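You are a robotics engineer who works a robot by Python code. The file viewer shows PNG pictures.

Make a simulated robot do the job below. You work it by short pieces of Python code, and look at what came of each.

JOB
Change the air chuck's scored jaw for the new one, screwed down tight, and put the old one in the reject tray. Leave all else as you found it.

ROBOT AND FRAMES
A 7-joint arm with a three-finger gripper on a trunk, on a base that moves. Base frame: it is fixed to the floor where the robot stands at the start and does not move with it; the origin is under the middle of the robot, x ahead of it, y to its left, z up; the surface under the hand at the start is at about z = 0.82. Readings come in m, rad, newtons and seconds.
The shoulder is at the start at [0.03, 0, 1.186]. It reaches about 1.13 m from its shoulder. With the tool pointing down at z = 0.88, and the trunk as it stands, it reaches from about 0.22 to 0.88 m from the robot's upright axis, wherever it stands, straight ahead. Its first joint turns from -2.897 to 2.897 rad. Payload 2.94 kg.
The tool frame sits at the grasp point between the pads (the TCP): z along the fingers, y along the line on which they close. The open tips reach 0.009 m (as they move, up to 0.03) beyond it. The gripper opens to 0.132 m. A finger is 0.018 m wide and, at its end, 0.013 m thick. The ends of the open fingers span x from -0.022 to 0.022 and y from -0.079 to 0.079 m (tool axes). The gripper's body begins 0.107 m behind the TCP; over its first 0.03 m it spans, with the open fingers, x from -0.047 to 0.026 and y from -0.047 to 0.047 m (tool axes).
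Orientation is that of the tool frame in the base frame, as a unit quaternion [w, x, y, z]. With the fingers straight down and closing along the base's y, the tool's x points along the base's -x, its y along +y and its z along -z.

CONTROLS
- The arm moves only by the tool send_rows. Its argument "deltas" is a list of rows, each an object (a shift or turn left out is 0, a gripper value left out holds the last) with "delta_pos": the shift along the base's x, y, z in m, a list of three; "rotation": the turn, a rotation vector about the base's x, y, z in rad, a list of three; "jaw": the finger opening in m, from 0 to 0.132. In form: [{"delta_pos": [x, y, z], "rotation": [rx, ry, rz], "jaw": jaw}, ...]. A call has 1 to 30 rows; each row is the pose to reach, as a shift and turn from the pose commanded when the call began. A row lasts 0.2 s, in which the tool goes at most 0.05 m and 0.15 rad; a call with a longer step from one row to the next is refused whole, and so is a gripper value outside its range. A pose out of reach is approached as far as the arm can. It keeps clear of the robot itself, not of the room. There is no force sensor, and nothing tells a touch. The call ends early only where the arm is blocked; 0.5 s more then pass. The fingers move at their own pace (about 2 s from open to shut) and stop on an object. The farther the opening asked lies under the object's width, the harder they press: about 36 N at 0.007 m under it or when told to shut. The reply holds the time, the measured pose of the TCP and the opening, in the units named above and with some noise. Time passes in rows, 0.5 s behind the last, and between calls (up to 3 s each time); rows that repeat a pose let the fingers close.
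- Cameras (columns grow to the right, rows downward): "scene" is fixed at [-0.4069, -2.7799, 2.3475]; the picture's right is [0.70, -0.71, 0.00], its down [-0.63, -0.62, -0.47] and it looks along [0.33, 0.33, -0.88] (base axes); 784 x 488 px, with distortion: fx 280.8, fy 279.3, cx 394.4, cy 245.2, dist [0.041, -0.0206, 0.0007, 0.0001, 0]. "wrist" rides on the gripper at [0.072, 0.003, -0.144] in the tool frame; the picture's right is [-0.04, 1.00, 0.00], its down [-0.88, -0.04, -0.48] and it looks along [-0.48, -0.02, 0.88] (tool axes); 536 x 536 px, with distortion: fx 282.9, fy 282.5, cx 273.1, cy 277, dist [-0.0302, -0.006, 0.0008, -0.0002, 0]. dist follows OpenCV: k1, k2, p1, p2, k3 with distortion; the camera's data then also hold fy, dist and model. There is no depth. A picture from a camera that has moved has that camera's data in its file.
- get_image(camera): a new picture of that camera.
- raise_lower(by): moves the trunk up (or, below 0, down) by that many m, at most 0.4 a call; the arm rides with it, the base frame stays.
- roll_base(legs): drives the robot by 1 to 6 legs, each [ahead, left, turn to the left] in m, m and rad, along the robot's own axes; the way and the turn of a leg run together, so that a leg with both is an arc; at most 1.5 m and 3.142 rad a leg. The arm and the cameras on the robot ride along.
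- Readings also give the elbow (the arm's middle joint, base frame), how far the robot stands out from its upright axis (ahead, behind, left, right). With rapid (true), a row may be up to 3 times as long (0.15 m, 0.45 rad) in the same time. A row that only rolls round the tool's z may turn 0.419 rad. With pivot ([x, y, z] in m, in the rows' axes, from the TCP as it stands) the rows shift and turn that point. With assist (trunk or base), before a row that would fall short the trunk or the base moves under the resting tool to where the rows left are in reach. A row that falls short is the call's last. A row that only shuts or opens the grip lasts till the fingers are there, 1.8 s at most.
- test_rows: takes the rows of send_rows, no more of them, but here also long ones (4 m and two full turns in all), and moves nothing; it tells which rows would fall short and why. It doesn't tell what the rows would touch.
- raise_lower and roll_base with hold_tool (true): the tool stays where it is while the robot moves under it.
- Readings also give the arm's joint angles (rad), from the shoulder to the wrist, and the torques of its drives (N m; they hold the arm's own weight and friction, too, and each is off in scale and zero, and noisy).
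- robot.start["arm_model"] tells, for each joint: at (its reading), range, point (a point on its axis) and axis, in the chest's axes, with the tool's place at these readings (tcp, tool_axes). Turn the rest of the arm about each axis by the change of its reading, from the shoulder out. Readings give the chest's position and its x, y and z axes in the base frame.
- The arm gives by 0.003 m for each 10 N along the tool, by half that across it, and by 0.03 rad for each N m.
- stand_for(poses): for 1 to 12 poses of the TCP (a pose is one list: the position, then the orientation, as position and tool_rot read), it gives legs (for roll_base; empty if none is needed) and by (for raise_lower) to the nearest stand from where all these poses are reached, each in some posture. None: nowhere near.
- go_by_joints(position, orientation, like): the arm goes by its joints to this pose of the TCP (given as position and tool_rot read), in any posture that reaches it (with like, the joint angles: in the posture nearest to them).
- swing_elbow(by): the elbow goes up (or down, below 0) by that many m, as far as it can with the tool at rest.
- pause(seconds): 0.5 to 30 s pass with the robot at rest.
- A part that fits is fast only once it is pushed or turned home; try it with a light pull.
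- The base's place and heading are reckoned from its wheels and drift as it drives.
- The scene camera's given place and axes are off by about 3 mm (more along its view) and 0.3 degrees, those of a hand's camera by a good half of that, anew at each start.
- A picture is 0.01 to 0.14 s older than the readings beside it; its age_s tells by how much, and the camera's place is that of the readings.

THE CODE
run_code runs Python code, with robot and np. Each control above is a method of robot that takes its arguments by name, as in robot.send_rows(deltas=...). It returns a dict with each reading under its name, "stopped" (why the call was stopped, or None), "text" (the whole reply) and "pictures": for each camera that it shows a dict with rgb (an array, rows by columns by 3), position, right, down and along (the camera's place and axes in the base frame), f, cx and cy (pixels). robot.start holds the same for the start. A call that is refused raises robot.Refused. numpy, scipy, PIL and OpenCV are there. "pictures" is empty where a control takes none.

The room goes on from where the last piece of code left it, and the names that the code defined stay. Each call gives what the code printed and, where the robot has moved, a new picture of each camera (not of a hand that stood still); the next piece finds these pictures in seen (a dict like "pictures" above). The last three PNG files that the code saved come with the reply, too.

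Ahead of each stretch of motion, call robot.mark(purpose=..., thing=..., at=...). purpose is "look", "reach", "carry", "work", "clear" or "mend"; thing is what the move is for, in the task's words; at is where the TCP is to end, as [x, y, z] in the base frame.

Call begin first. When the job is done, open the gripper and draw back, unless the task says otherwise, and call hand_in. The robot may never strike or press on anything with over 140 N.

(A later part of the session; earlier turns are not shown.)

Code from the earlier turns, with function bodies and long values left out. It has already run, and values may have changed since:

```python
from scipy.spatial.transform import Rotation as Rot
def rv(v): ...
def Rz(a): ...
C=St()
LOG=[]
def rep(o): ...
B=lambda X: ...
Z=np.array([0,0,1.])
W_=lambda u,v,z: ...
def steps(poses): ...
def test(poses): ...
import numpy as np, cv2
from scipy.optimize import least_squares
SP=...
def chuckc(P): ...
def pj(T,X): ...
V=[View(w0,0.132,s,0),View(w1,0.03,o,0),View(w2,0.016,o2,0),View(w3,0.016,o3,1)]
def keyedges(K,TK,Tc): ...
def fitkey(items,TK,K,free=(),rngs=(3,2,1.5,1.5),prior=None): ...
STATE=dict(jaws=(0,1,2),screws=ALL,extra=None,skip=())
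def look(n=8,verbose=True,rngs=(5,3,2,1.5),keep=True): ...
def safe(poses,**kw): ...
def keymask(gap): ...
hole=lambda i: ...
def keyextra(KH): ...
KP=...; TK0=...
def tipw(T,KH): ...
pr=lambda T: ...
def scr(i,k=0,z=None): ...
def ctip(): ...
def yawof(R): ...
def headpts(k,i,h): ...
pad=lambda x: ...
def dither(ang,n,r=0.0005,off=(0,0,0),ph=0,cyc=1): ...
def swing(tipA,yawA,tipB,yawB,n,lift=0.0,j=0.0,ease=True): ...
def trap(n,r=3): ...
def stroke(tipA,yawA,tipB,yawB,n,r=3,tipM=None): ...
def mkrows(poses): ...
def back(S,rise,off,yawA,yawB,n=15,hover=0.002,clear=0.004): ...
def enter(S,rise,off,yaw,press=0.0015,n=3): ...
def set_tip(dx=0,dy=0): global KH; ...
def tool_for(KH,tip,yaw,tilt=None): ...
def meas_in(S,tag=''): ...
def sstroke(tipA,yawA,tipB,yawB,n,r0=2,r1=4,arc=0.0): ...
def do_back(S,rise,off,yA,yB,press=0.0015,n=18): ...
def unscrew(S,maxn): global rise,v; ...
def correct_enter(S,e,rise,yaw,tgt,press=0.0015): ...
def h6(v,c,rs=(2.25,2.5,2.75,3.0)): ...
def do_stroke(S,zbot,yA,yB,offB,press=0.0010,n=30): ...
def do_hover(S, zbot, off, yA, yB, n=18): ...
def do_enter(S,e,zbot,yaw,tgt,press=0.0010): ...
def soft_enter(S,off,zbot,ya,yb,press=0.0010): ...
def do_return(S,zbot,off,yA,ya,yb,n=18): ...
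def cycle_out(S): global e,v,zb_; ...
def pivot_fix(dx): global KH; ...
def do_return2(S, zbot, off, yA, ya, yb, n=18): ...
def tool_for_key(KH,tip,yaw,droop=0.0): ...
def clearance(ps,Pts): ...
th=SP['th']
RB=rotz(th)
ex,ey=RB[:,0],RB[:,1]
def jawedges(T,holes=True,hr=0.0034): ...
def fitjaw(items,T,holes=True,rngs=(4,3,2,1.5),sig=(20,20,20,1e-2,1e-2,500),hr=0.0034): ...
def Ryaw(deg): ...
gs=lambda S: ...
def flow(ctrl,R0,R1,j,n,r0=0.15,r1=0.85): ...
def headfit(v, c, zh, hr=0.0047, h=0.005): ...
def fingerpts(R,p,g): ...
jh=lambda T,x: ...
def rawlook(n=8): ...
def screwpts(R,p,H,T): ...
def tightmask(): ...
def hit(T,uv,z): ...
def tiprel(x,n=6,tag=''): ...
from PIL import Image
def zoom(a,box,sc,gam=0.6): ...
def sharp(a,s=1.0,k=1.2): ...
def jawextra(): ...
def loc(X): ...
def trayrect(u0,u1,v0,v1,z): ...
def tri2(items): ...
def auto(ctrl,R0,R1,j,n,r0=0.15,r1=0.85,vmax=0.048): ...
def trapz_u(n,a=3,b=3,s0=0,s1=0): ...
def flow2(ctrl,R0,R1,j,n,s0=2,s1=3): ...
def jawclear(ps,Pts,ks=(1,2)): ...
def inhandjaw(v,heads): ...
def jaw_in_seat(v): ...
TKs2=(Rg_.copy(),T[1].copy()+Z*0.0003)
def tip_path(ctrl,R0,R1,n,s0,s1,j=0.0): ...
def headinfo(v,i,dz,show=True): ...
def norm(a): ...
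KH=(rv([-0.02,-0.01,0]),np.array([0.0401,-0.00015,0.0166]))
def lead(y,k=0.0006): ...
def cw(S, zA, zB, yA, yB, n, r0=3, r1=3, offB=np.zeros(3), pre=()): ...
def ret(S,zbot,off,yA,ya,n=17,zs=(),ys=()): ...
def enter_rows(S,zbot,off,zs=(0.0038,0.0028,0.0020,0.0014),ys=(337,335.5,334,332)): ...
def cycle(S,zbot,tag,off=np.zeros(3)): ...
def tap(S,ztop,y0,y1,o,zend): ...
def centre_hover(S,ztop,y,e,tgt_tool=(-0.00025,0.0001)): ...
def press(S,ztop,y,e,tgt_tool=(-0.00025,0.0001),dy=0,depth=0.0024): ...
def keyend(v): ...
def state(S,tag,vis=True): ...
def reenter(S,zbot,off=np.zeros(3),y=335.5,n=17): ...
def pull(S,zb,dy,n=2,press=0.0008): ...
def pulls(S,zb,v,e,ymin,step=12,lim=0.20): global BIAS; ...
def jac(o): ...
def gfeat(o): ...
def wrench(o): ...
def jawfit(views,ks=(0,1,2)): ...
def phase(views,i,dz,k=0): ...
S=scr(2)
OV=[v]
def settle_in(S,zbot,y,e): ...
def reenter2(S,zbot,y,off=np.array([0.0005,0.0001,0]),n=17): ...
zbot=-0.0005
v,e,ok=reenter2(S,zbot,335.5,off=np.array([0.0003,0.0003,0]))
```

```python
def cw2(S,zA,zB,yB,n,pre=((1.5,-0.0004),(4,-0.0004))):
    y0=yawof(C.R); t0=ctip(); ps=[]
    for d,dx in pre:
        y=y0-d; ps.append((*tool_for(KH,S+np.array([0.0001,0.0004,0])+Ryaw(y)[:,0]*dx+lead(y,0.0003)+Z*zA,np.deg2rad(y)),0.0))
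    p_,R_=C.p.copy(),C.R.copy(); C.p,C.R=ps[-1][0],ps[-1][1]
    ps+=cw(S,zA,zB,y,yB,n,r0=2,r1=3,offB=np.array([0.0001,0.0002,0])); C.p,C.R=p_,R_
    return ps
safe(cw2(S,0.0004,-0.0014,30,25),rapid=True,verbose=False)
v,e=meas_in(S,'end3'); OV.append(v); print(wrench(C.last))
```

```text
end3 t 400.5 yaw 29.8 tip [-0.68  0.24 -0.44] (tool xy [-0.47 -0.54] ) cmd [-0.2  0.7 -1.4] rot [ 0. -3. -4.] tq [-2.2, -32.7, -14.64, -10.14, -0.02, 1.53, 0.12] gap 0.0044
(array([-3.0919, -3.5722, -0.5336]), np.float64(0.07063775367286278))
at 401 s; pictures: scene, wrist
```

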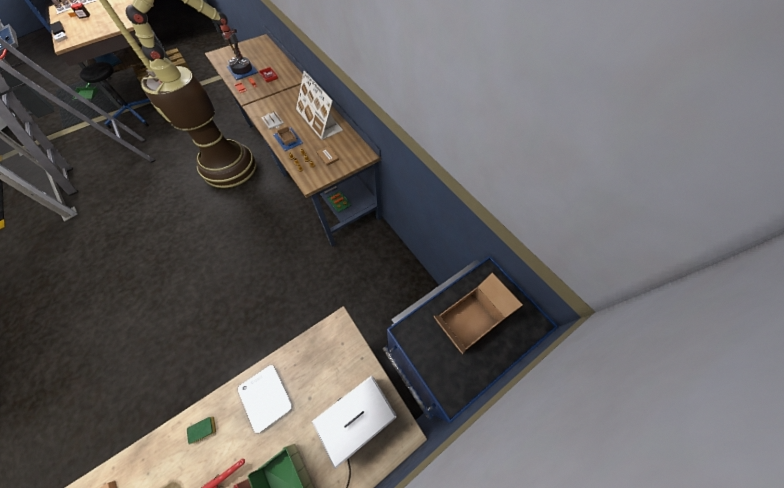

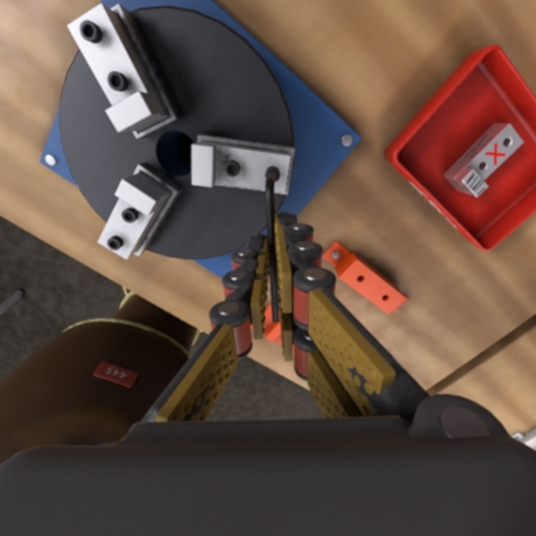

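```python
set_tip(0.0004,0)
zbot=-0.0013
v,e,ok=reenter2(S,zbot,335.5,off=np.array([0.0002,0.0004,0])); print(ok)
```

```text
hover t 405.3 yaw 335.6 tip [-0.75 -0.44  3.24] (tool xy [-0.53  0.71] ) cmd [0.2 0.4 3.1] rot [2. 6. 1.] tq [-1.21, -34.26, -16.02, -12.28, -0.01, -0.05, 0.21] gap 0.0044
hover2 t 406.0 yaw 335.6 tip [0.12 0.37 2.72] (tool xy [-0.06 -0.39] ) cmd [0.8 0.7 2.8] rot [2. 7. 1.] tq [-1.14, -36.05, -15.94, -12.4, -0.06, -0.08, 0.2] gap 0.0044
in t 406.9 yaw 335.6 tip [-0.03  0.24 -0.81] (tool xy [-0.12 -0.2 ] ) cmd [ 0.7  0.5 -0.1] rot [2. 8. 2.] tq [-0.66, -34.59, -16.21, -13.38, -0.03, -0.4, 0.21] gap 0.0044
   F [ 1.6 -0.2  0.9]
True
at 407 s; pictures: scene, wrist
```

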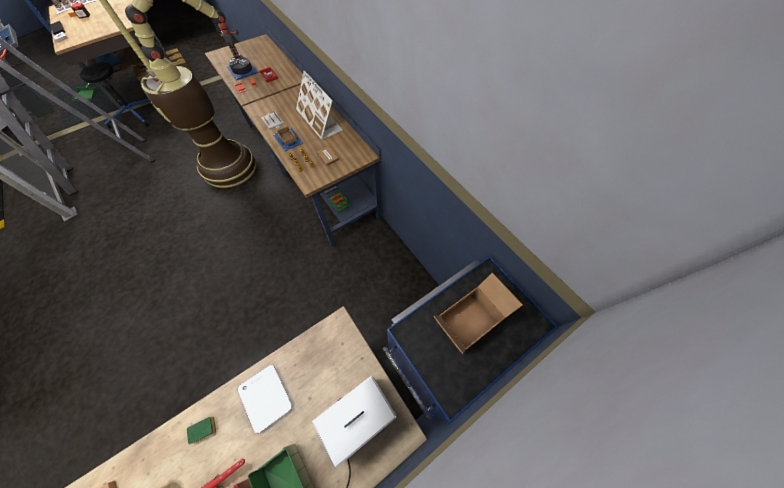

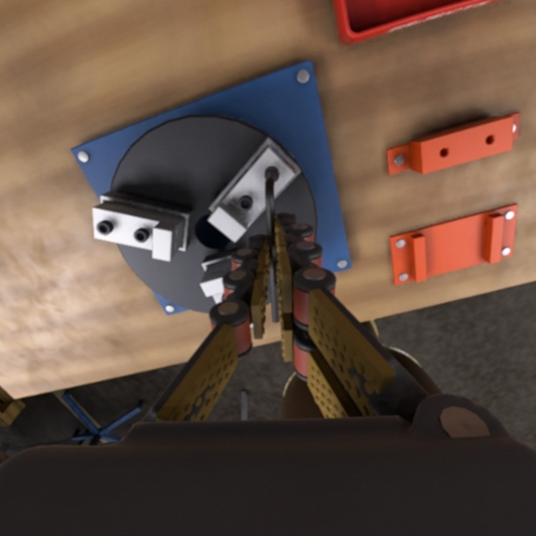

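```python
safe(cw(S,zbot-0.0006,zbot-0.0017,335.5,30,26),rapid=True,verbose=False)
v,e=meas_in(S,'end4'); OV.append(v); F_,M_=wrench(C.last); print(F_.round(1),round(M_,2))
zbot=-0.0021
if M_<0.15 and np.linalg.norm(e[:2])<0.001:
    v,e,ok=reenter2(S,zbot,335.5,off=np.array([0.0006,0.0005,0])); print(ok)
```

```text
end4 t 412.4 yaw 30.1 tip [ 0.28 -0.92 -1.98] (tool xy [-0.23  0.93] ) cmd [-0.3  0.5 -3. ] rot [-4. -4.  2.] tq [0.29, -34.17, -15.44, -10.97, -0.15, 0.93, 0.17] gap 0.0044
[-3.2 -1.1 -0.9] 0.04
hover t 417.1 yaw 335.4 tip [0.8  0.18 2.44] (tool xy [ 0.63 -0.49] ) cmd [0.6 0.5 2.3] rot [ 2.  6. -3.] tq [-1.01, -35.13, -15.95, -11.95, -0.01, -0.08, 0.19] gap 0.0044
hover2 t 418.0 yaw 335.9 tip [ 0.01 -0.24  2.09] (tool xy [0.1  0.22] ) cmd [-0.   0.4  2. ] rot [2. 6. 7.] tq [-0.37, -34.77, -16.29, -12.5, -0.03, 0.08, 0.18] gap 0.0044
in t 419.1 yaw 335.9 tip [-0.74 -0.61 -0.54] (tool xy [-0.42  0.85] ) cmd [-0.   0.5 -0.9] rot [2. 6. 6.] tq [-2.31, -35.47, -15.78, -11.48, 0.4, 0.36, 0.09] gap 0.0044
   F [-2.2 -1.8 -0.8]
True
at 419 s; pictures: scene, wrist
```

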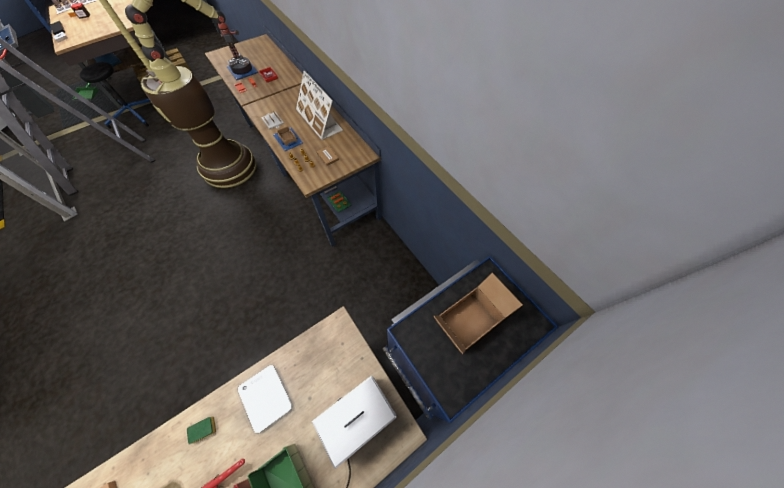

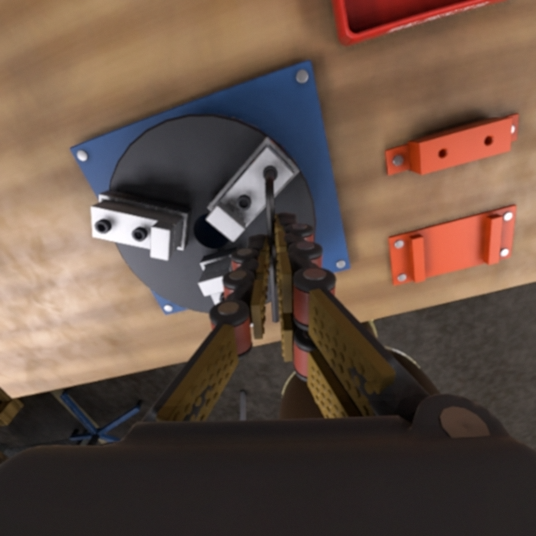

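```python
safe(cw(S,-0.0032,-0.0038,yawof(C.R),140,19,offB=np.array([0.0002,0.0002,0])),rapid=True,verbose=False)
v,e,t7=state(S,'a'); OV.append(v); F_,M_=wrench(C.last); print(F_.round(1),round(M_,2))
```

```text
a t 423.2 cmd yaw 140.0 ez 2 / 0 t7 0.06 gap 0.0044 tip tool [-0.21 -0.86] z -2.73 t2 -37.34
[-1.7 -4.7  3.6] 0.06
at 423 s; pictures: scene, wrist
```

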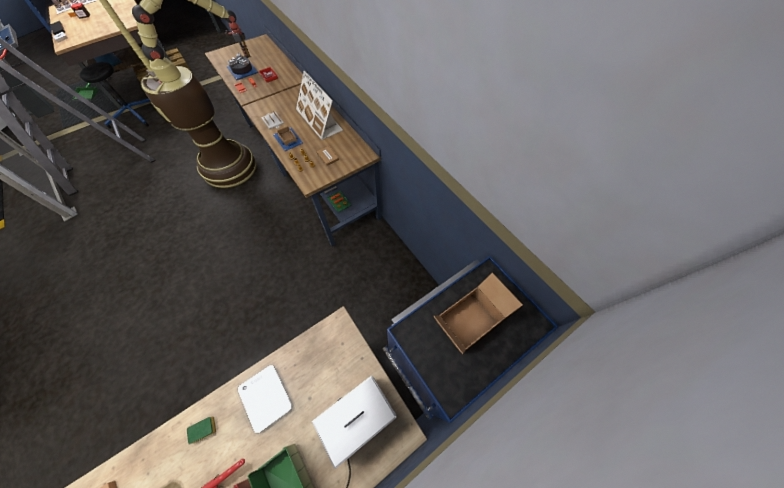

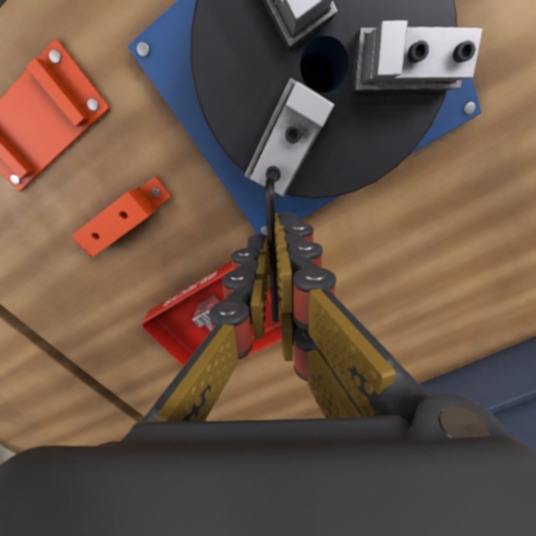

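```python
def lpull(S,dy,z,n,M_):
    y0=yawof(C.R); o=np.array([0.0002,0.0004,0]); ps=[]
    for u in trapz_u(n,1,1):
        y=y0-dy*u; ps.append((*tool_for(KH,S+o+lead(y,0.0005+0.0012*max(0,M_))+Z*z,np.deg2rad(y)),0.0))
    safe(ps,rapid=True,verbose=False)
    v,e,t7=state(S,'p'); OV.append(v); F_,M_=wrench(C.last); print('    F',F_.round(1),'M %.2f'%M_); return v,e,M_
v,e,M_=lpull(S,65,-0.0040,8,M_)
if M_<0.40: v,e,M_=lpull(S,65,-0.0042,8,M_+0.1)
```

```text
p t 425.2 cmd yaw 75.0 ez 1 / -3 t7 0.1 gap 0.0044 tip tool [-0.29 -0.86] z -2.57 t2 -35.57
    F [-3.2 -1.2  0.6] M -0.03
p t 427.2 cmd yaw 10.0 ez 2 / 2 t7 0.1 gap 0.0044 tip tool [-0.29  0.1 ] z -2.94 t2 -34.47
    F [-2.9 -1.6 -0.9] M -0.02
at 427 s; pictures: scene, wrist
```

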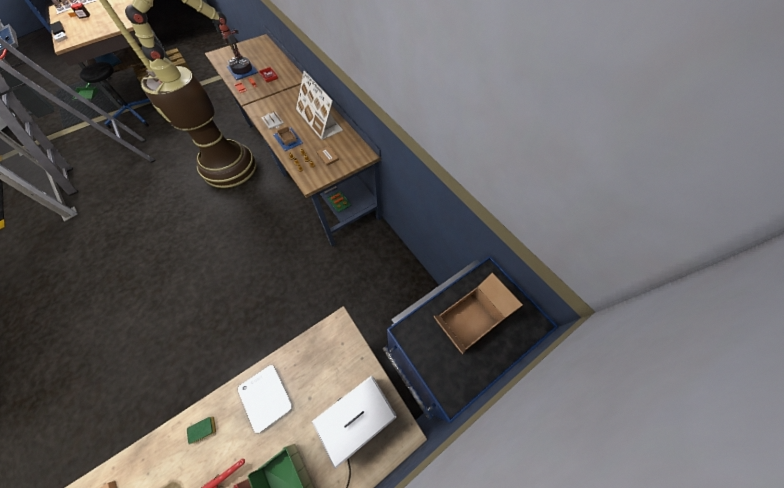

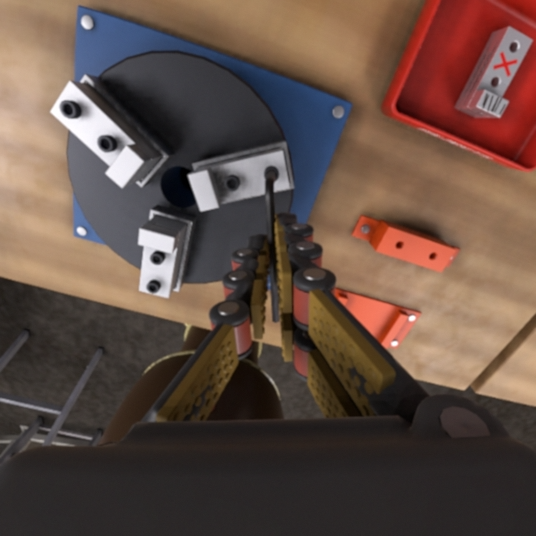

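```python
def headtri(views,i,k=0,z0=0.0):
    # the head's height is the one at which all views agree on its place
    out=[]
    vs=[]
    for x in views:
        uv=pj(x.T,np.array([scr(i,k)]))[0].round().astype(int)
        if uv.min()<14 or uv.max()>521 or x.mask[uv[1]-5:uv[1]+6,uv[0]-5:uv[0]+6].any(): continue
        vs.append(x)
    A=[];b=[]
    for x in vs:
        c=headfit(x,scr(i,k),SP['zh']+z0); d=(x.T[1]-c); d=d[:2]/d[2]
        A+= [[1,0,-d[0]],[0,1,-d[1]]]; b+=list((c-scr(i,k))[:2]*1e3)
    A=np.array(A);b=np.array(b); r=least_squares(lambda x:A@x-b,np.zeros(3),loss='cauchy',f_scale=0.15)
    sd=np.std(r.fun)*np.sqrt(np.linalg.inv(A.T@A)[2,2])
    print('jaw',k,'screw',i,len(vs),'xy',r.x[:2].round(2),'z %.2f +- %.2f'%(r.x[2]+z0*1e3,sd))
print('old'); 
for k,i in ((0,1),(1,1),(1,2),(2,1),(2,2)): headtri(V[13:30],i,k)
print('new')
for k,i in ((0,1),(1,1),(1,2),(2,1),(2,2)): headtri(OV,i,k)
zbot=-0.0029
v,e,ok=reenter2(S,zbot,315.5,off=np.array([0.0004,0.0005,0])); print(ok)
```

```text
old
jaw 0 screw 1 14 xy [0.03 0.1 ] z 0.31 +- 0.13
jaw 1 screw 1 12 xy [-0.06 -0.07] z 0.35 +- 0.16
jaw 1 screw 2 6 xy [-0.1  -0.36] z 0.92 +- 0.24
jaw 2 screw 1 13 xy [ 0.21 -0.13] z 0.68 +- 0.11
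jaw 2 screw 2 10 xy [ 0.27 -0.21] z 0.89 +- 0.15
new
jaw 0 screw 1 13 xy [0.1  0.03] z 0.96 +- 0.15
jaw 1 screw 1 12 xy [-0.04 -0.19] z 0.53 +- 0.14
jaw 1 screw 2 12 xy [-0.07 -0.07] z 0.31 +- 0.20
jaw 2 screw 1 6 xy [-0.52  0.44] z -1.07 +- 0.53
jaw 2 screw 2 6 xy [ 0.14 -0.03] z 0.54 +- 0.26
hover t 431.8 yaw 315.7 tip [-0.15 -0.17  2.17] (tool xy [0.   0.23] ) cmd [0.4 0.5 1.5] rot [-1.  6.  3.] tq [-0.2, -35.07, -16.34, -12.65, 0.1, 0.11, 0.15] gap 0.0044
in t 432.7 yaw 315.7 tip [-0.68 -0.7  -0.06] (tool xy [0.01 0.98] ) cmd [ 0.5  0.6 -1.7] rot [-0.  6.  3.] tq [-0.7, -35.56, -15.93, -12.45, -0.07, -0.05, 0.23] gap 0.0044
   F [0.4 0.2 0.4]
False
at 433 s; pictures: scene, wrist
```

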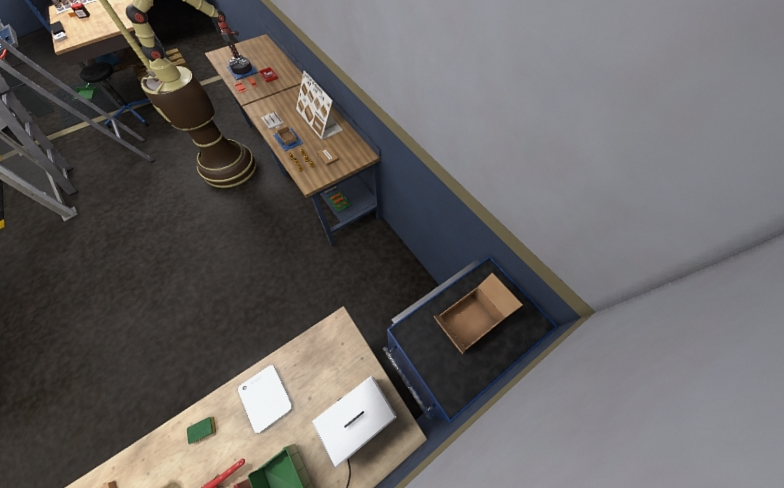

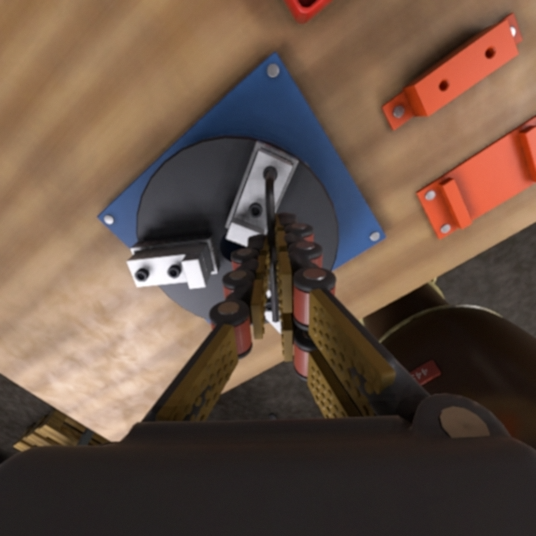

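```python
rep(C.last)
v=look(12,keep=False); e=tipw(v.T,KH)-S; print(e*1e3, v.tool[0].T@e*1e3)
Image.fromarray(np.hstack([zoom(x.w['rgbf'],(248,152,292,210),10,0.6) for x in (OV[-5],OV[-2],v)])).save('z.png')
```

```text
t 432.7 pos [ 0.4918 -0.0456  0.9727] err mm [-1.4  0.1  1.8] rot mrad [0. 6. 2.] gap 0.0044 
   q [0.086, 0.195, 0.588, 1.613, 0.002, 0.747, -2.456] tq [-0.7, -35.56, -15.93, -12.45, -0.07, -0.05, 0.23]
fit (323, 0.144) tool-cmd mm [-0.9 -1.4  1.8] mrad [-0.  6.  3.] | tool-given [0.7 0.8 0.3] [ 2. -2.  1.]
[-0.6753 -0.7015 -0.0576] [0.0074 0.9734 0.0621]
at 433 s; pictures: z.png
```

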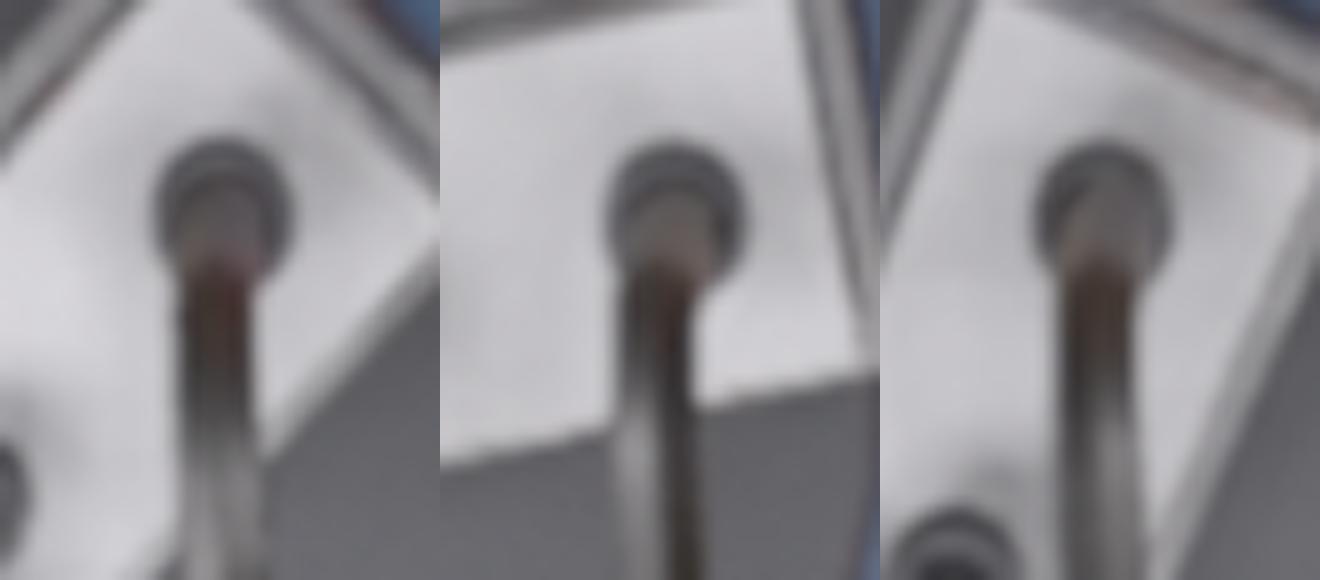

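```python
t0=ctip(); d=-C.R[:,1]*0.0008
safe([(*tool_for(KH,t0+d*f-Z*z,np.deg2rad(y)),0.0) for f,z,y in ((1,0.0,315.5),(1,0.0006,315),(1,0.0013,314.5))],verbose=False)
v,e=meas_in(S,'in'); F_,M_=wrench(C.last); print(F_.round(1),round(M_,2))
```

```text
in t 433.6 yaw 314.6 tip [-0.32  0.27 -2.28] (tool xy [-0.41  0.02] ) cmd [ 1.   1.2 -3. ] rot [-3.  7.  2.] tq [-2.44, -35.06, -16.51, -13.06, 0.4, -0.43, 0.09] gap 0.0044
[-0.4 -2.8  0.9] 0.02
at 434 s; pictures: scene, wrist
```

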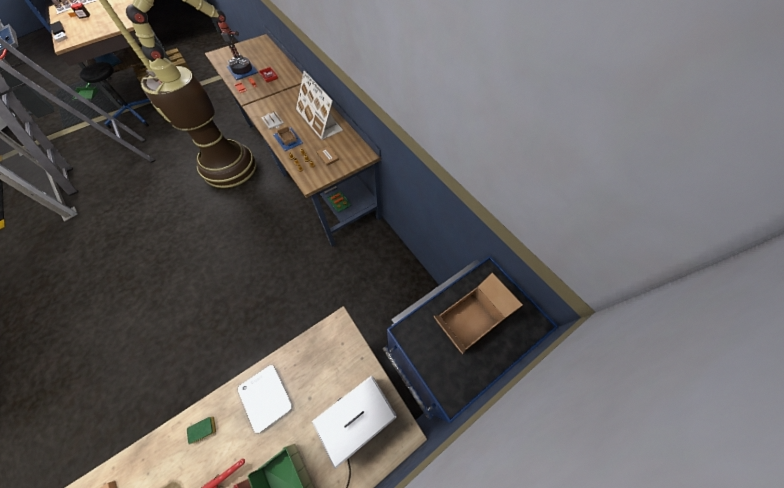

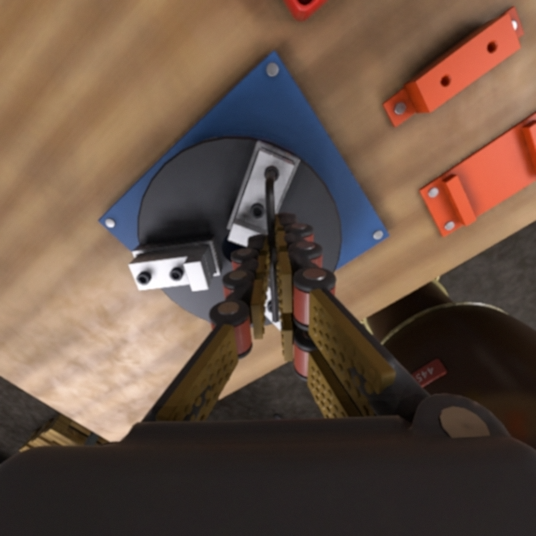

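```python
def spull(S,dy,z,M_):
    y0=yawof(C.R); o=np.array([0.0002,0.0004,0])
    safe([(*tool_for(KH,S+o+lead(y,0.0005+0.0012*max(0,M_))+Z*z,np.deg2rad(y)),0.0) for y in (y0-dy/2,y0-dy)],verbose=False)
    v,e,t7=state(S,'p'); OV.append(v); F_,M_=wrench(C.last); print('    F',F_.round(1),'M %.2f'%M_); return v,e,M_
for k in range(10):
    v,e,M_=spull(S,16,-0.0046,M_)
    if M_>0.35 or np.linalg.norm(e[:2])>0.0015: break
```

```text
p t 434.4 cmd yaw 298.5 ez -2 / -1 t7 0.12 gap 0.0044 tip tool [-0.45 -0.13] z -3.28 t2 -33.95
    F [ 1.9 -2.4  5.3] M 0.03
p t 435.2 cmd yaw 282.5 ez -4 / -3 t7 0.11 gap 0.0044 tip tool [-0.47  0.24] z -3.26 t2 -35.41
    F [ 1.7 -2.4  5.2] M 0.03
p t 435.9 cmd yaw 266.5 ez 5 / 4 t7 0.18 gap 0.0044 tip tool [-0.49  0.36] z -3.20 t2 -35.75
    F [ 1.4 -2.9  5.4] M 0.12
p t 436.6 cmd yaw 250.5 ez -1 / 1 t7 0.14 gap 0.0044 tip tool [-0.57  0.49] z -3.34 t2 -37.08
    F [ 1.9 -3.6  4.8] M 0.10
p t 437.6 cmd yaw 234.5 ez 2 / 2 t7 0.24 gap 0.0044 tip tool [-0.5   1.06] z -3.48 t2 -37.05
    F [ 2.4 -4.9  4.5] M 0.25
p t 438.3 cmd yaw 218.5 ez 5 / 4 t7 0.21 gap 0.0044 tip tool [-0.2   1.26] z -3.34 t2 -40.35
    F [-1.  -4.5  3.7] M 0.22
p t 439.1 cmd yaw 202.5 ez 6 / 3 t7 0.37 gap 0.0044 tip tool [-0.2   1.17] z -3.19 t2 -38.07
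    F [ 3.4 -3.6  3.1] M 0.34
p t 440.0 cmd yaw 186.5 ez 5 / 7 t7 0.29 gap 0.0044 tip tool [-0.24  1.23] z -3.21 t2 -37.95
    F [ 4.1 -5.4  2.9] M 0.32
p t 440.7 cmd yaw 170.5 ez 4 / 4 t7 0.29 gap 0.0044 tip tool [-0.27  1.21] z -3.27 t2 -37.81
    F [ 1.9 -9.1  2.8] M 0.47
at 441 s; pictures: scene, wrist
```

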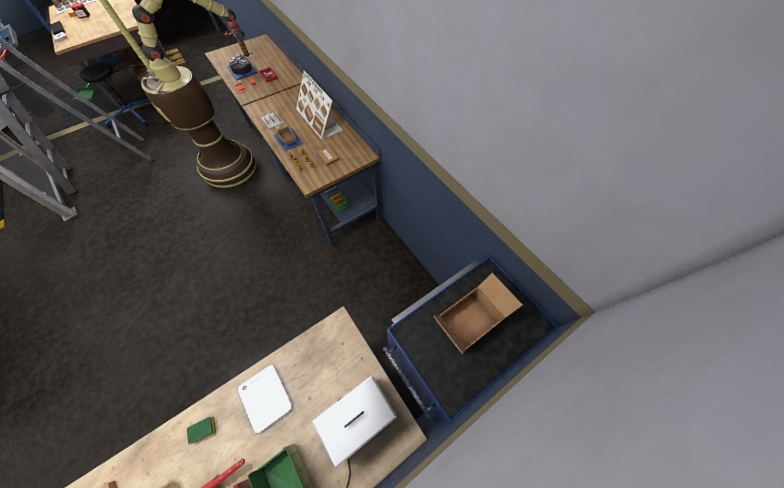

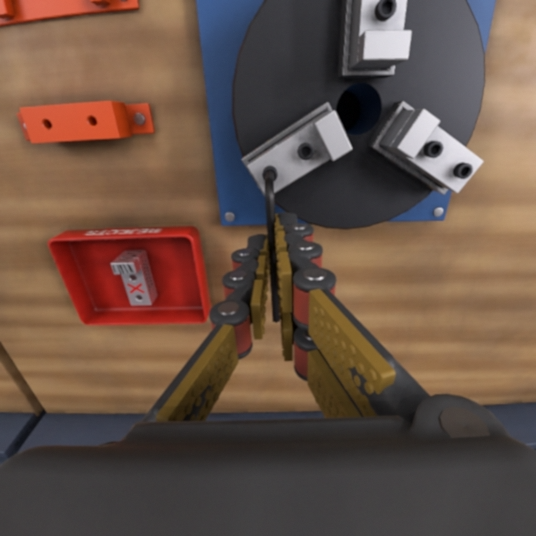

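```python
y0=yawof(C.R)
for d in (11,16,20):
    ys=np.linspace(yawof(C.R),y0+d,3 if d==11 else 2)[1:]
    safe([(*tool_for(KH,S+np.array([0.0002,0.0004,0])-lead(y,0.0005)+Z*(-0.0044),np.deg2rad(y)),0.0) for y in ys],verbose=False)
    v,e,t7=state(S,'back'); F_,Mb=wrench(C.last); print('    F',F_.round(1),'M %.2f'%Mb)
    if Mb<-0.25: break
```

```text
back t 441.5 cmd yaw 181.5 ez -6 / -5 t7 0.14 gap 0.0044 tip tool [-0.13  0.3 ] z -3.14 t2 -39.68
    F [ 3.5 -0.9  0.5] M -0.00
back t 442.1 cmd yaw 186.5 ez -7 / -8 t7 0.01 gap 0.0044 tip tool [-0.24  0.42] z -3.15 t2 -39.43
    F [ 5.1 -1.  -0.2] M -0.13
back t 442.6 cmd yaw 190.5 ez -7 / -8 t7 -0.07 gap 0.0044 tip tool [-0.26  0.72] z -3.20 t2 -38.26
    F [ 3.7 -1.2  1.8] M -0.20
at 443 s; pictures: scene, wrist
```

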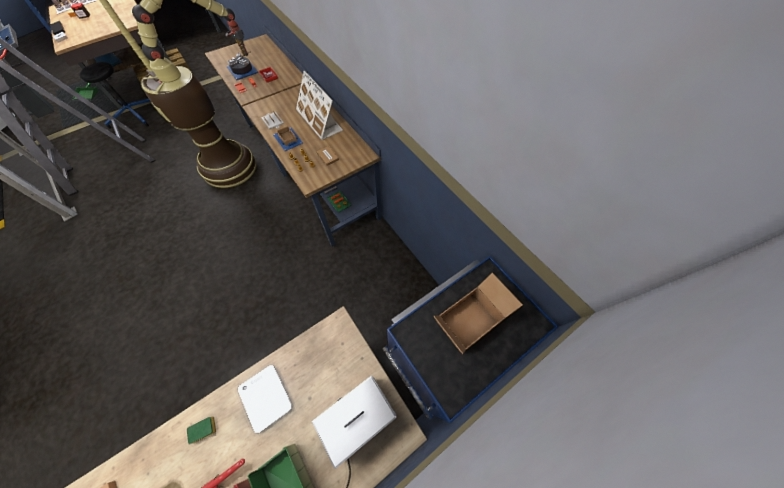

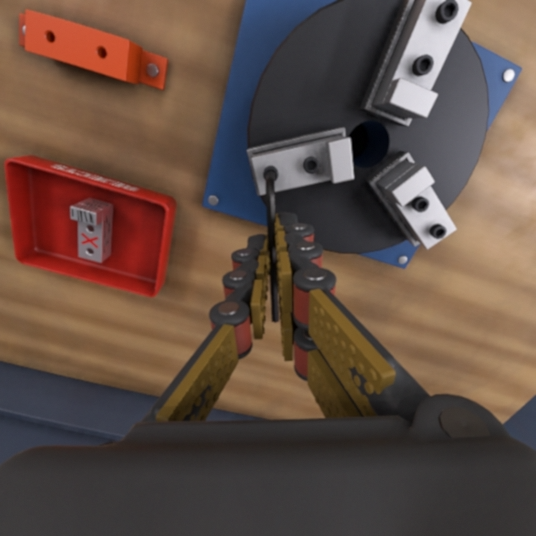

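```python
v,e,M_=lpull(S,58,-0.0046,8,0.6)
if M_<0.55: v,e,M_=spull(S,16,-0.0046,0.7)
```

```text
p t 444.4 cmd yaw 132.5 ez 15 / 15 t7 0.41 gap 0.0044 tip tool [-0.16  0.83] z -3.07 t2 -38.79
    F [ -2.  -10.1  -0.8] M 0.64
at 444 s; pictures: scene, wrist
```

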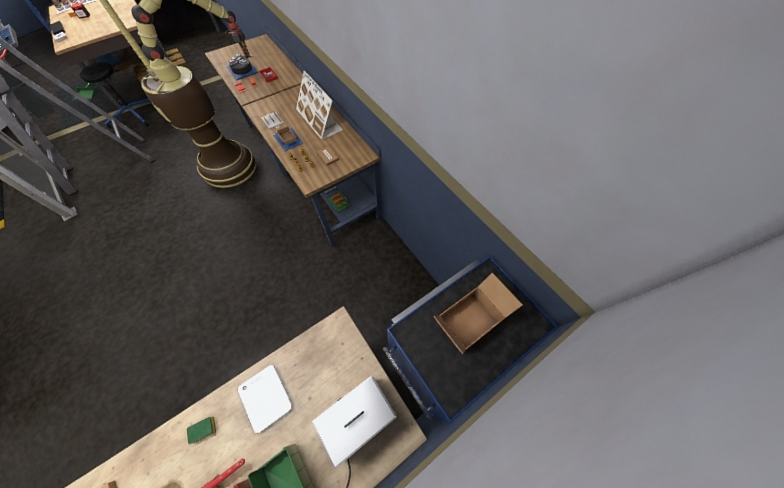

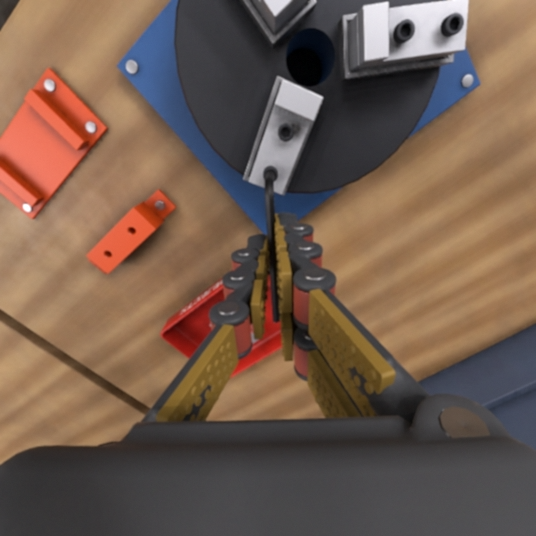

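```python
for i in range(0,14):
    p,R,j,o=LOG[i]; Rb=RB.T@R if np.allclose(RB[:,0],ex) else RB@R
    print(i,o['time_s'],'B',(B(p)*1e3).round(1),'x',Rb[:,0].round(2),'z',Rb[:,2].round(2),'jaw',j,'gap',o['finger_gap'],o['stopped'],o['joint angles'])
for i in range(86,92):
    p,R,j,o=LOG[i]; Rb=RB.T@R
    print(i,o['time_s'],'B',(B(p)*1e3).round(1),'x',Rb[:,0].round(2),'z',Rb[:,2].round(2),'jaw',j,'gap',o['finger_gap'])
for nm in ('KH1','KH2','KHp','KHb','KH'): print(nm,globals()[nm][0].round(3).tolist(),(globals()[nm][1]*1e3).round(1))
print('TK0',(RB.T@TK0[0]).round(3),B(TK0[1]))
print(C.last['text'])
```

```text
0 2.6 B [576.9  40.6 985. ] x [-0.98 -0.18  0.  ] z [ 0.  0. -1.] jaw 0.03 gap 0.0303 None [0.113, 0.25, 0.492, 1.674, 0.005, 0.723, -0.115]
1 5.5 B [ 338.7 -158.1  891.3] x [-0. -1. -0.] z [ 0.37 -0.   -0.93] jaw 0.016 gap 0.0163 None [0.799, -0.71, 1.307, 1.998, 0.665, 0.309, -2.679]
2 9.8 B [ 356.1 -153.2  870.8] x [-0. -1.  0.] z [ 0.26 -0.   -0.97] jaw 0.012 gap 0.0119 None [0.585, -0.271, 1.232, 1.738, 0.49, 0.22, -2.447]
3 11.8 B [ 360.3 -153.2  855.3] x [-0. -1.  0.] z [ 0.26 -0.   -0.97] jaw 0.0 gap 0.0057 None [0.576, -0.246, 1.262, 1.696, 0.508, 0.208, -2.457]
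4 13.1 B [ 370.3 -153.2  905.3] x [-0. -1.  0.] z [ 0.26 -0.   -0.97] jaw 0.0 gap 0.0057 None [0.565, -0.248, 1.098, 1.792, 0.372, 0.272, -2.309]
5 18.3 B [ 531.5 -150.6  887.4] x [-1.  0. -0.] z [ 0.    0.96 -0.26] jaw 0.0 gap 0.0057 None [0.782, 0.998, 0.531, 0.951, 0.932, 1.693, -1.035]
6 19.6 B [ 531.4 -148.   881.4] x [-1.  0. -0.] z [ 0.    0.96 -0.26] jaw 0.0 gap 0.0057 None [0.778, 1.009, 0.531, 0.946, 0.932, 1.688, -1.038]
7 20.4 B [ 531.1 -147.5  875.4] x [-1.  0. -0.] z [ 0.    0.96 -0.26] jaw 0.0 gap 0.0057 None [0.777, 1.021, 0.529, 0.937, 0.93, 1.688, -1.038]
8 21.5 B [ 531.1 -148.7  863.4] x [-1.  0. -0.] z [ 0.    0.96 -0.26] jaw 0.0 gap 0.0057 None [0.778, 1.049, 0.525, 0.92, 0.932, 1.682, -1.047]
9 22.3 B [ 531.1 -148.7  863.4] x [-1.  0. -0.] z [ 0.    0.96 -0.26] jaw 0.02 gap 0.0201 None [0.778, 1.051, 0.525, 0.918, 0.932, 1.684, -1.045]
10 25.8 B [ 533.7 -129.5  870.3] x [-1.    0.02  0.09] z [-0.09 -0.   -1.  ] jaw 0.012 gap 0.0119 None [0.372, 0.476, 0.642, 1.34, -0.024, 0.768, -0.168]
11 27.0 B [ 533.7 -130.3  870.3] x [-1.    0.02  0.09] z [-0.09 -0.   -1.  ] jaw 0.0 gap 0.0049 None [0.374, 0.475, 0.642, 1.34, -0.023, 0.77, -0.169]
12 28.3 B [ 535.5 -130.3  910.2] x [-1.    0.02  0.09] z [-0.09 -0.   -1.  ] jaw 0.0 gap 0.0049 None [0.374, 0.424, 0.616, 1.356, -0.021, 0.831, -0.171]
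13 31.3 B [566.4  18.7 979.5] x [-0.97 -0.24 -0.  ] z [ 0.  0. -1.] jaw 0.0 gap 0.0049 None [0.134, 0.332, 0.578, 1.381, 0.005, 0.846, -0.208]
86 197.4 B [ 530.2 -128.9  898.1] x [-1.    0.   -0.05] z [ 0.05  0.03 -1.  ] jaw 0.0 gap 0.0049
87 198.5 B [ 529.7 -127.8  890.6] x [-1.    0.   -0.05] z [ 0.05  0.03 -1.  ] jaw 0.0 gap 0.0049
88 199.6 B [ 529.9 -128.1  874.7] x [-1.    0.   -0.05] z [ 0.05  0.03 -1.  ] jaw 0.0 gap 0.0049
89 200.3 B [ 529.9 -128.1  874.7] x [-1.    0.   -0.05] z [ 0.05  0.03 -1.  ] jaw 0.018 gap 0.018
90 204.5 B [525.9  10.3 961.7] x [0.05 1.   0.  ] z [ 0. -0. -1.] jaw 0.018 gap 0.018
91 205.5 B [526.2  10.7 948.7] x [0.05 1.   0.  ] z [ 0. -0. -1.] jaw 0.018 gap 0.018
KH1 [[1.0, 0.008, 0.005], [-0.008, 1.0, -0.008], [-0.005, 0.008, 1.0]] [36.9 -0.4 16.4]
KH2 [[1.0, -0.0, 0.009], [0.009, 0.224, -0.975], [-0.002, 0.975, 0.224]] [40.9  0.7 22.5]
KHp [[1.0, -0.007, 0.001], [0.003, 0.248, -0.969], [0.006, 0.969, 0.248]] [41.4 -0.5 22. ]
KHb [[1.0, -0.004, 0.01], [0.01, 0.214, -0.977], [0.002, 0.977, 0.214]] [40.8  0.7 21.9]
KH [[1.0, 0.0, -0.01], [0.0, 1.0, 0.031], [0.01, -0.031, 0.999]] [41.  -0.2 16.6]
TK0 [[-0.001  0.011  1.   ]
 [-1.     0.005 -0.001]
 [-0.005 -1.     0.011]] [ 0.3659 -0.1932  0.8352]
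time_s: 444.4
position: [0.5492, -0.1048, 0.97]
tool_rot: [0.007, 0.396, 0.918, 0.0]
finger_gap: 0.0044
joint angles: [0.175, 0.332, 0.539, 1.457, 0.0, 0.799, 0.639]
joint torques: [5.38, -38.79, -15.78, -11.1, -1.83, 1.43, 0.41]
elbow: [0.2183, -0.048, 1.4936]
joints allow a turn about the tool's z of: [2.269, -3.665]
trunk travel left (down, up): [-0.235, 0.305]
robot x, y, heading: [-0.0791, 0.0009, -0.004]
stands out: [0.685, 0.27, 0.27, 0.27]
chest position: [-0.0739, 0.0019, 1.1699]
chest axes: [[1.0, -0.0017, -0.0056], [0.0017, 1.0, -0.0012], [0.0056, 0.0012, 1.0]]
at 444 s; pictures: none, as the robot has not moved
```

```python
y0=yawof(C.R); t0=ctip(); tS=S+np.array([0.0002,0.0004,-0.0036])
ps=[(*tool_for(KH,t0*(1-f)+tS*f,np.deg2rad(y0+d)),0.0) for f,d in ((0.6,3),(1,6))]
pl,Rl=ps[-1][:2]
KHold=KH
KH=(rv([-0.03,-0.01,0]),np.array([0.0401,-0.00015,0.0166])); pivot_fix(0.0011); print((KH[1]+KH[0][:,2]*KP['Ls'])*1e3,KH[0][:,2])
STATE['extra']=keyextra(KH)
H1=hole(1); pE,RE=tool_for_key(KH,H1+Z*0.004,th+np.pi)
tl_=KH[1]+KH[0][:,2]*KP['Ls']; ta=pl+Rl@tl_
p_,R_=C.p.copy(),C.R.copy(); C.p,C.R=pl,Rl
ps2=tip_path([ta,ta+Z*0.025,ta+Z*0.03,ta+Z*0.03,H1+Z*0.10,H1+Z*0.04,H1+Z*0.004],Rl,RE,20,5,2); C.p,C.R=p_,R_
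ps+=ps2; print(steps(ps))
for p,R,_ in ps2[:12]: t_=p+R@tl_; print(((t_-S)*1e3).round(1),round(np.linalg.norm((t_-chuckc(SP))[:2])*1e3))
robot.mark(purpose='carry',thing='hex key',at=[float(x) for x in tool_for_key(KH,H1-Z*0.021,th+np.pi)[0]])
safe(ps,verbose=False)
v,e=meas_in(H1,'stand')
v.draw(SP,(235,145,305,215),12,'d.png',pts=np.array([tipw(v.T,KH)]))
```

```text
[40.8484  0.8356 48.0911] [0.0235 0.03   0.9993]
(np.float64(0.022439714580979736), np.float64(0.05485031498203284))
[ 0.1  0.5 -1.2] 71
[0.1 0.5 1.7] 71
[0.1 0.4 5.8] 71
[ 0.   0.3 10.4] 71
[-0.3 -0.5 14.9] 72
[-1.3 -2.6 18.6] 74
[-3.4 -7.4 21.2] 78
[ -7.3 -16.1  22.2] 85
[-13.2 -29.5  21.2] 98
[-21.  -47.2  17.7] 115
[-30.1 -67.7  11.5] 135
[-39.4 -88.7   2.3] 157
stand t 449.7 yaw 169.9 tip [-0.37 -0.31  3.33] (tool xy [ 0.28 -0.44] ) cmd [0. 0. 4.] rot [10. 11.  1.] tq [-0.99, -40.84, -16.46, -11.52, 0.01, -0.15, 0.22] gap 0.0044
at 450 s; pictures: scene, wrist, d.png
```

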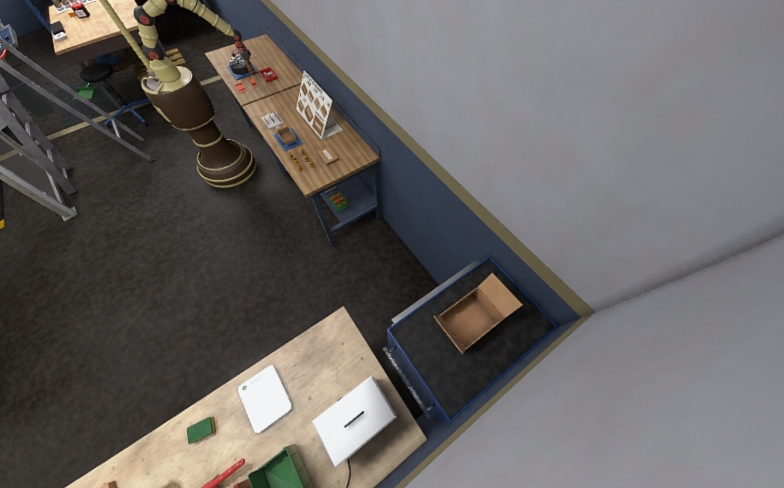

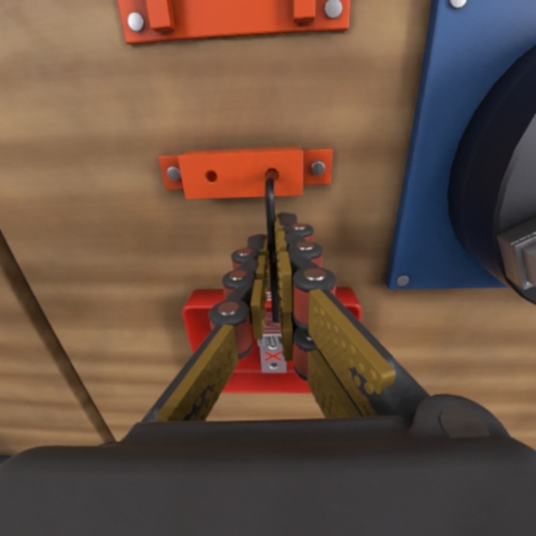

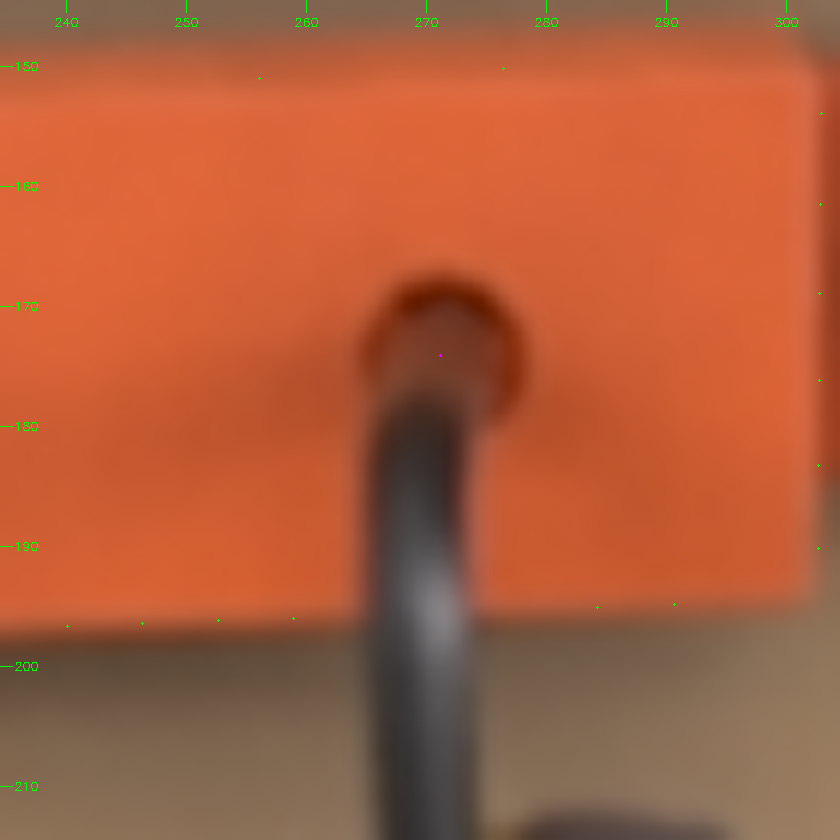

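```python
p1=C.p-np.r_[e[:2],0]*0.8
safe([(p1-Z*d,C.R,0.0) for d in (0.001,0.0035,0.008)],verbose=False)
v,e=meas_in(H1,'mouth'); F_,M_=wrench(C.last); print(F_.round(1))
if e[2]<-0.003:
    safe([(p1-Z*d,C.R,0.0) for d in (0.013,0.019,0.0228,0.0238)],verbose=False)
    v,e=meas_in(H1,'down'); print(wrench(C.last)[0].round(1))
    if e[2]<-0.018:
        safe([(C.p,C.R,0.016)]); STATE['extra']=None
        v=look(10,keep=False); vP=v
        T,_,n_,e_=fitkey([(v.img,v.T,keymask(v.gap))],TKs2,KP,prior=lambda T:list(((T[1]+T[0][:,2]*(T[1][2]-0.8452)-hole(1))[:2])/0.001)+[(T[1][2]-0.8563)/0.0005,(T[0][2,0]-0.085)/0.01])
        print(B(T[1]),(RB.T@T[0]).round(3),n_,e_); print('in tool',v.tool[0].T@(T[1]-v.tool[1])*1e3)
        v.draw(SP,(215,130,330,340),5,'d.png',pts=keyedges(KP,T,v.T)[0])
```

```text
mouth t 450.6 yaw 170.0 tip [-0.47  0.37 -4.53] (tool xy [0.6  0.39] ) cmd [ 0.3  0.2 -4. ] rot [8. 6. 3.] tq [-0.73, -41.79, -16.42, -11.1, 0.2, -0.17, 0.14] gap 0.0044
[-0.   0.6 -0.4]
down t 451.6 yaw 170.1 tip [  0.16  -0.12 -19.15] (tool xy [0.24 0.41] ) cmd [  0.3   0.2 -19.8] rot [4. 1. 3.] tq [-0.81, -41.67, -16.32, -11.25, 0.0, -0.08, 0.23] gap 0.0044
[ 0.1 -0.2 -0.5]
t 452.4 pos [ 0.4998 -0.2193  0.876 ] err mm [0.5 0.5 1.5] rot mrad [-0. -3.  5.] gap 0.0158 
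   q [0.37, 0.405, 0.627, 1.477, -0.04, 0.597, -0.166] tq [-0.99, -40.88, -16.59, -11.47, 0.03, -0.03, 0.17]
fit (108, 0.176) tool-cmd mm [ 0.2 -0.5  1.1] mrad [5. 1. 4.] | tool-given [-0.9  0.1 -0.5] [ 3.  3. -1.]
[ 0.4903 -0.1298  0.8562] [[-0.996 -0.04  -0.085]
 [-0.041  0.999  0.014]
 [ 0.084  0.018 -0.996]] [27] 0.52
in tool [40.5798 -0.6065 18.539 ]
at 452 s; pictures: scene, wrist, d.png
```

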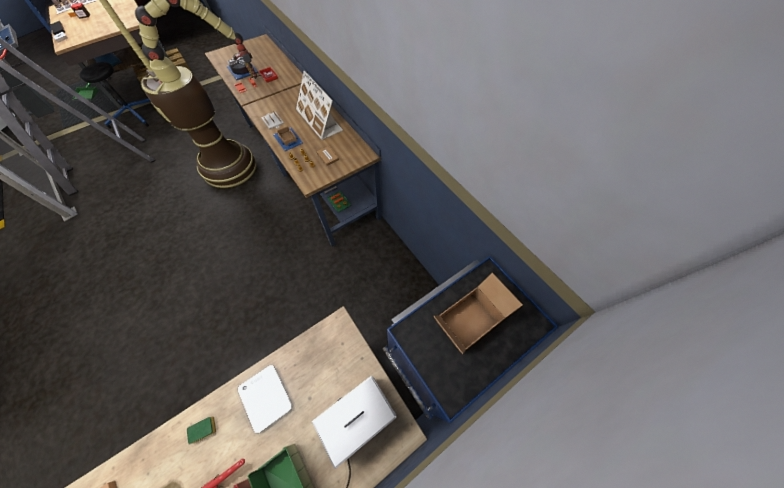

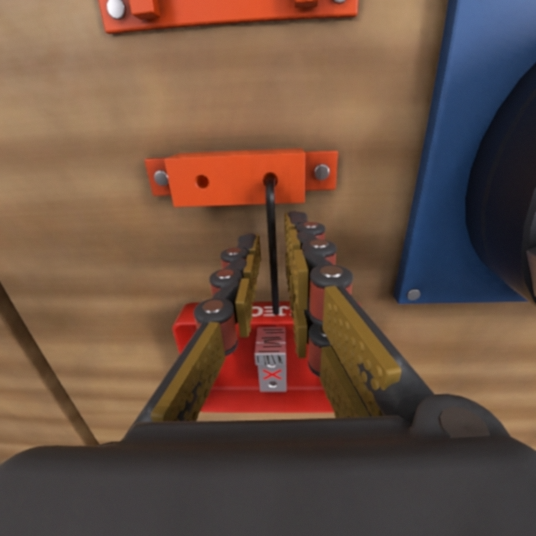

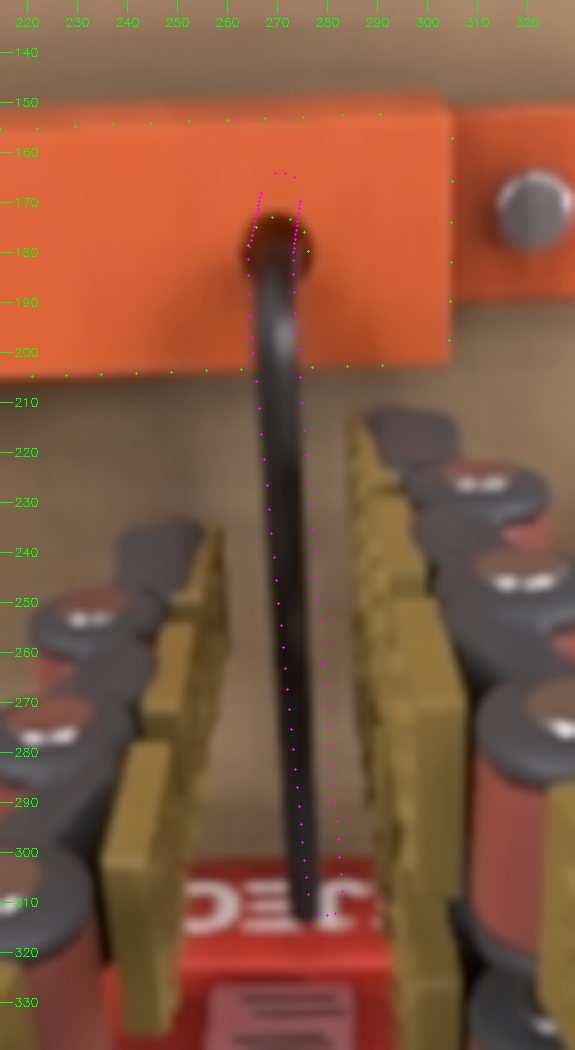

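```python
T0=(Rz(th+np.pi)@np.diag([1.,-1,-1])@rv([0,0.085,0]),W_(0.4921,-0.1292,0.8563))
m=np.zeros((536,536),np.uint8); m[:186]=1; m[:,:262]=1; m[:,285:]=1
T,_,n_,e_=fitkey([(v.img,v.T,m)],T0,KP,prior=lambda T:list(((T[1]+T[0][:,2]*(T[1][2]-0.8452)-hole(1))[:2])/0.0007)+[(T[1][2]-0.8563)/0.0005,(T[0][2,0]-0.085)/0.01,T[0][2,1]/0.01])
print(B(T[1]),(RB.T@T[0]).round(3),n_,e_)
v.draw(SP,(215,130,330,340),5,'d.png',pts=keyedges(KP,T,v.T)[0])
TKs3=T
# the hand turned 75 deg about the long arm, wrist towards -ey
Rg75=T[0]@rv([np.deg2rad(-75),0,0])
if (RB.T@Rg75)[1,2]<0: Rg75=T[0]@rv([np.deg2rad(75),0,0])
print((RB.T@Rg75).round(2))
KHt2=np.array([0.0408,0,0.0215]); Rt0,pt0=v.tool
c0=Rt0.T@(T[1]-pt0); a=Rot.from_matrix(Rg75@C.R.T).as_rotvec(); n=16; ps=[]
for u in trapz_u(n,3,3):
    R=rv(a*u)@C.R; c=c0*(1-u)+KHt2*u
    ps.append((T[1]-R@c-v.ep*(1-u),R,0.016 if u<0.8 else 0.014))
print(steps(ps),test(ps),B(ps[-1][0]))
FP=np.array([[x,y,z] for x in(-0.009,0.009) for y,z in((-0.021,0.0285),(-0.029,0.008),(-0.0315,-0.015),(-0.0345,-0.042))]+[[x,y,z] for x in(-0.022,0.022) for y,z in((0.021,0.0285),(0.029,0.008))])
print([round(((p+FP@R.T)[:,2].min()-0.821)*1e3) for p,R,_ in ps])
print([round(min(B(q)[0] for q in p+FP@R.T)*1e3) for p,R,_ in ps])
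```

```text
[ 0.4918 -0.1294  0.856 ] [[-0.996 -0.002 -0.087]
 [-0.002  1.     0.001]
 [ 0.087  0.001 -0.996]] [63] 0.69
[[-1.    0.08 -0.02]
 [-0.    0.26  0.97]
 [ 0.09  0.96 -0.26]]
(np.float64(0.0023585803161986097), np.float64(0.10334898961670042)) every row is in reach [ 0.5329 -0.1501  0.858 ]
[25, 24, 22, 21, 19, 17, 15, 14, 12, 11, 10, 10, 9, 8, 7, 6]
[508, 509, 509, 509, 509, 510, 510, 510, 510, 511, 511, 511, 512, 512, 512, 512]
at 452 s; pictures: scene, wrist, d.png
```

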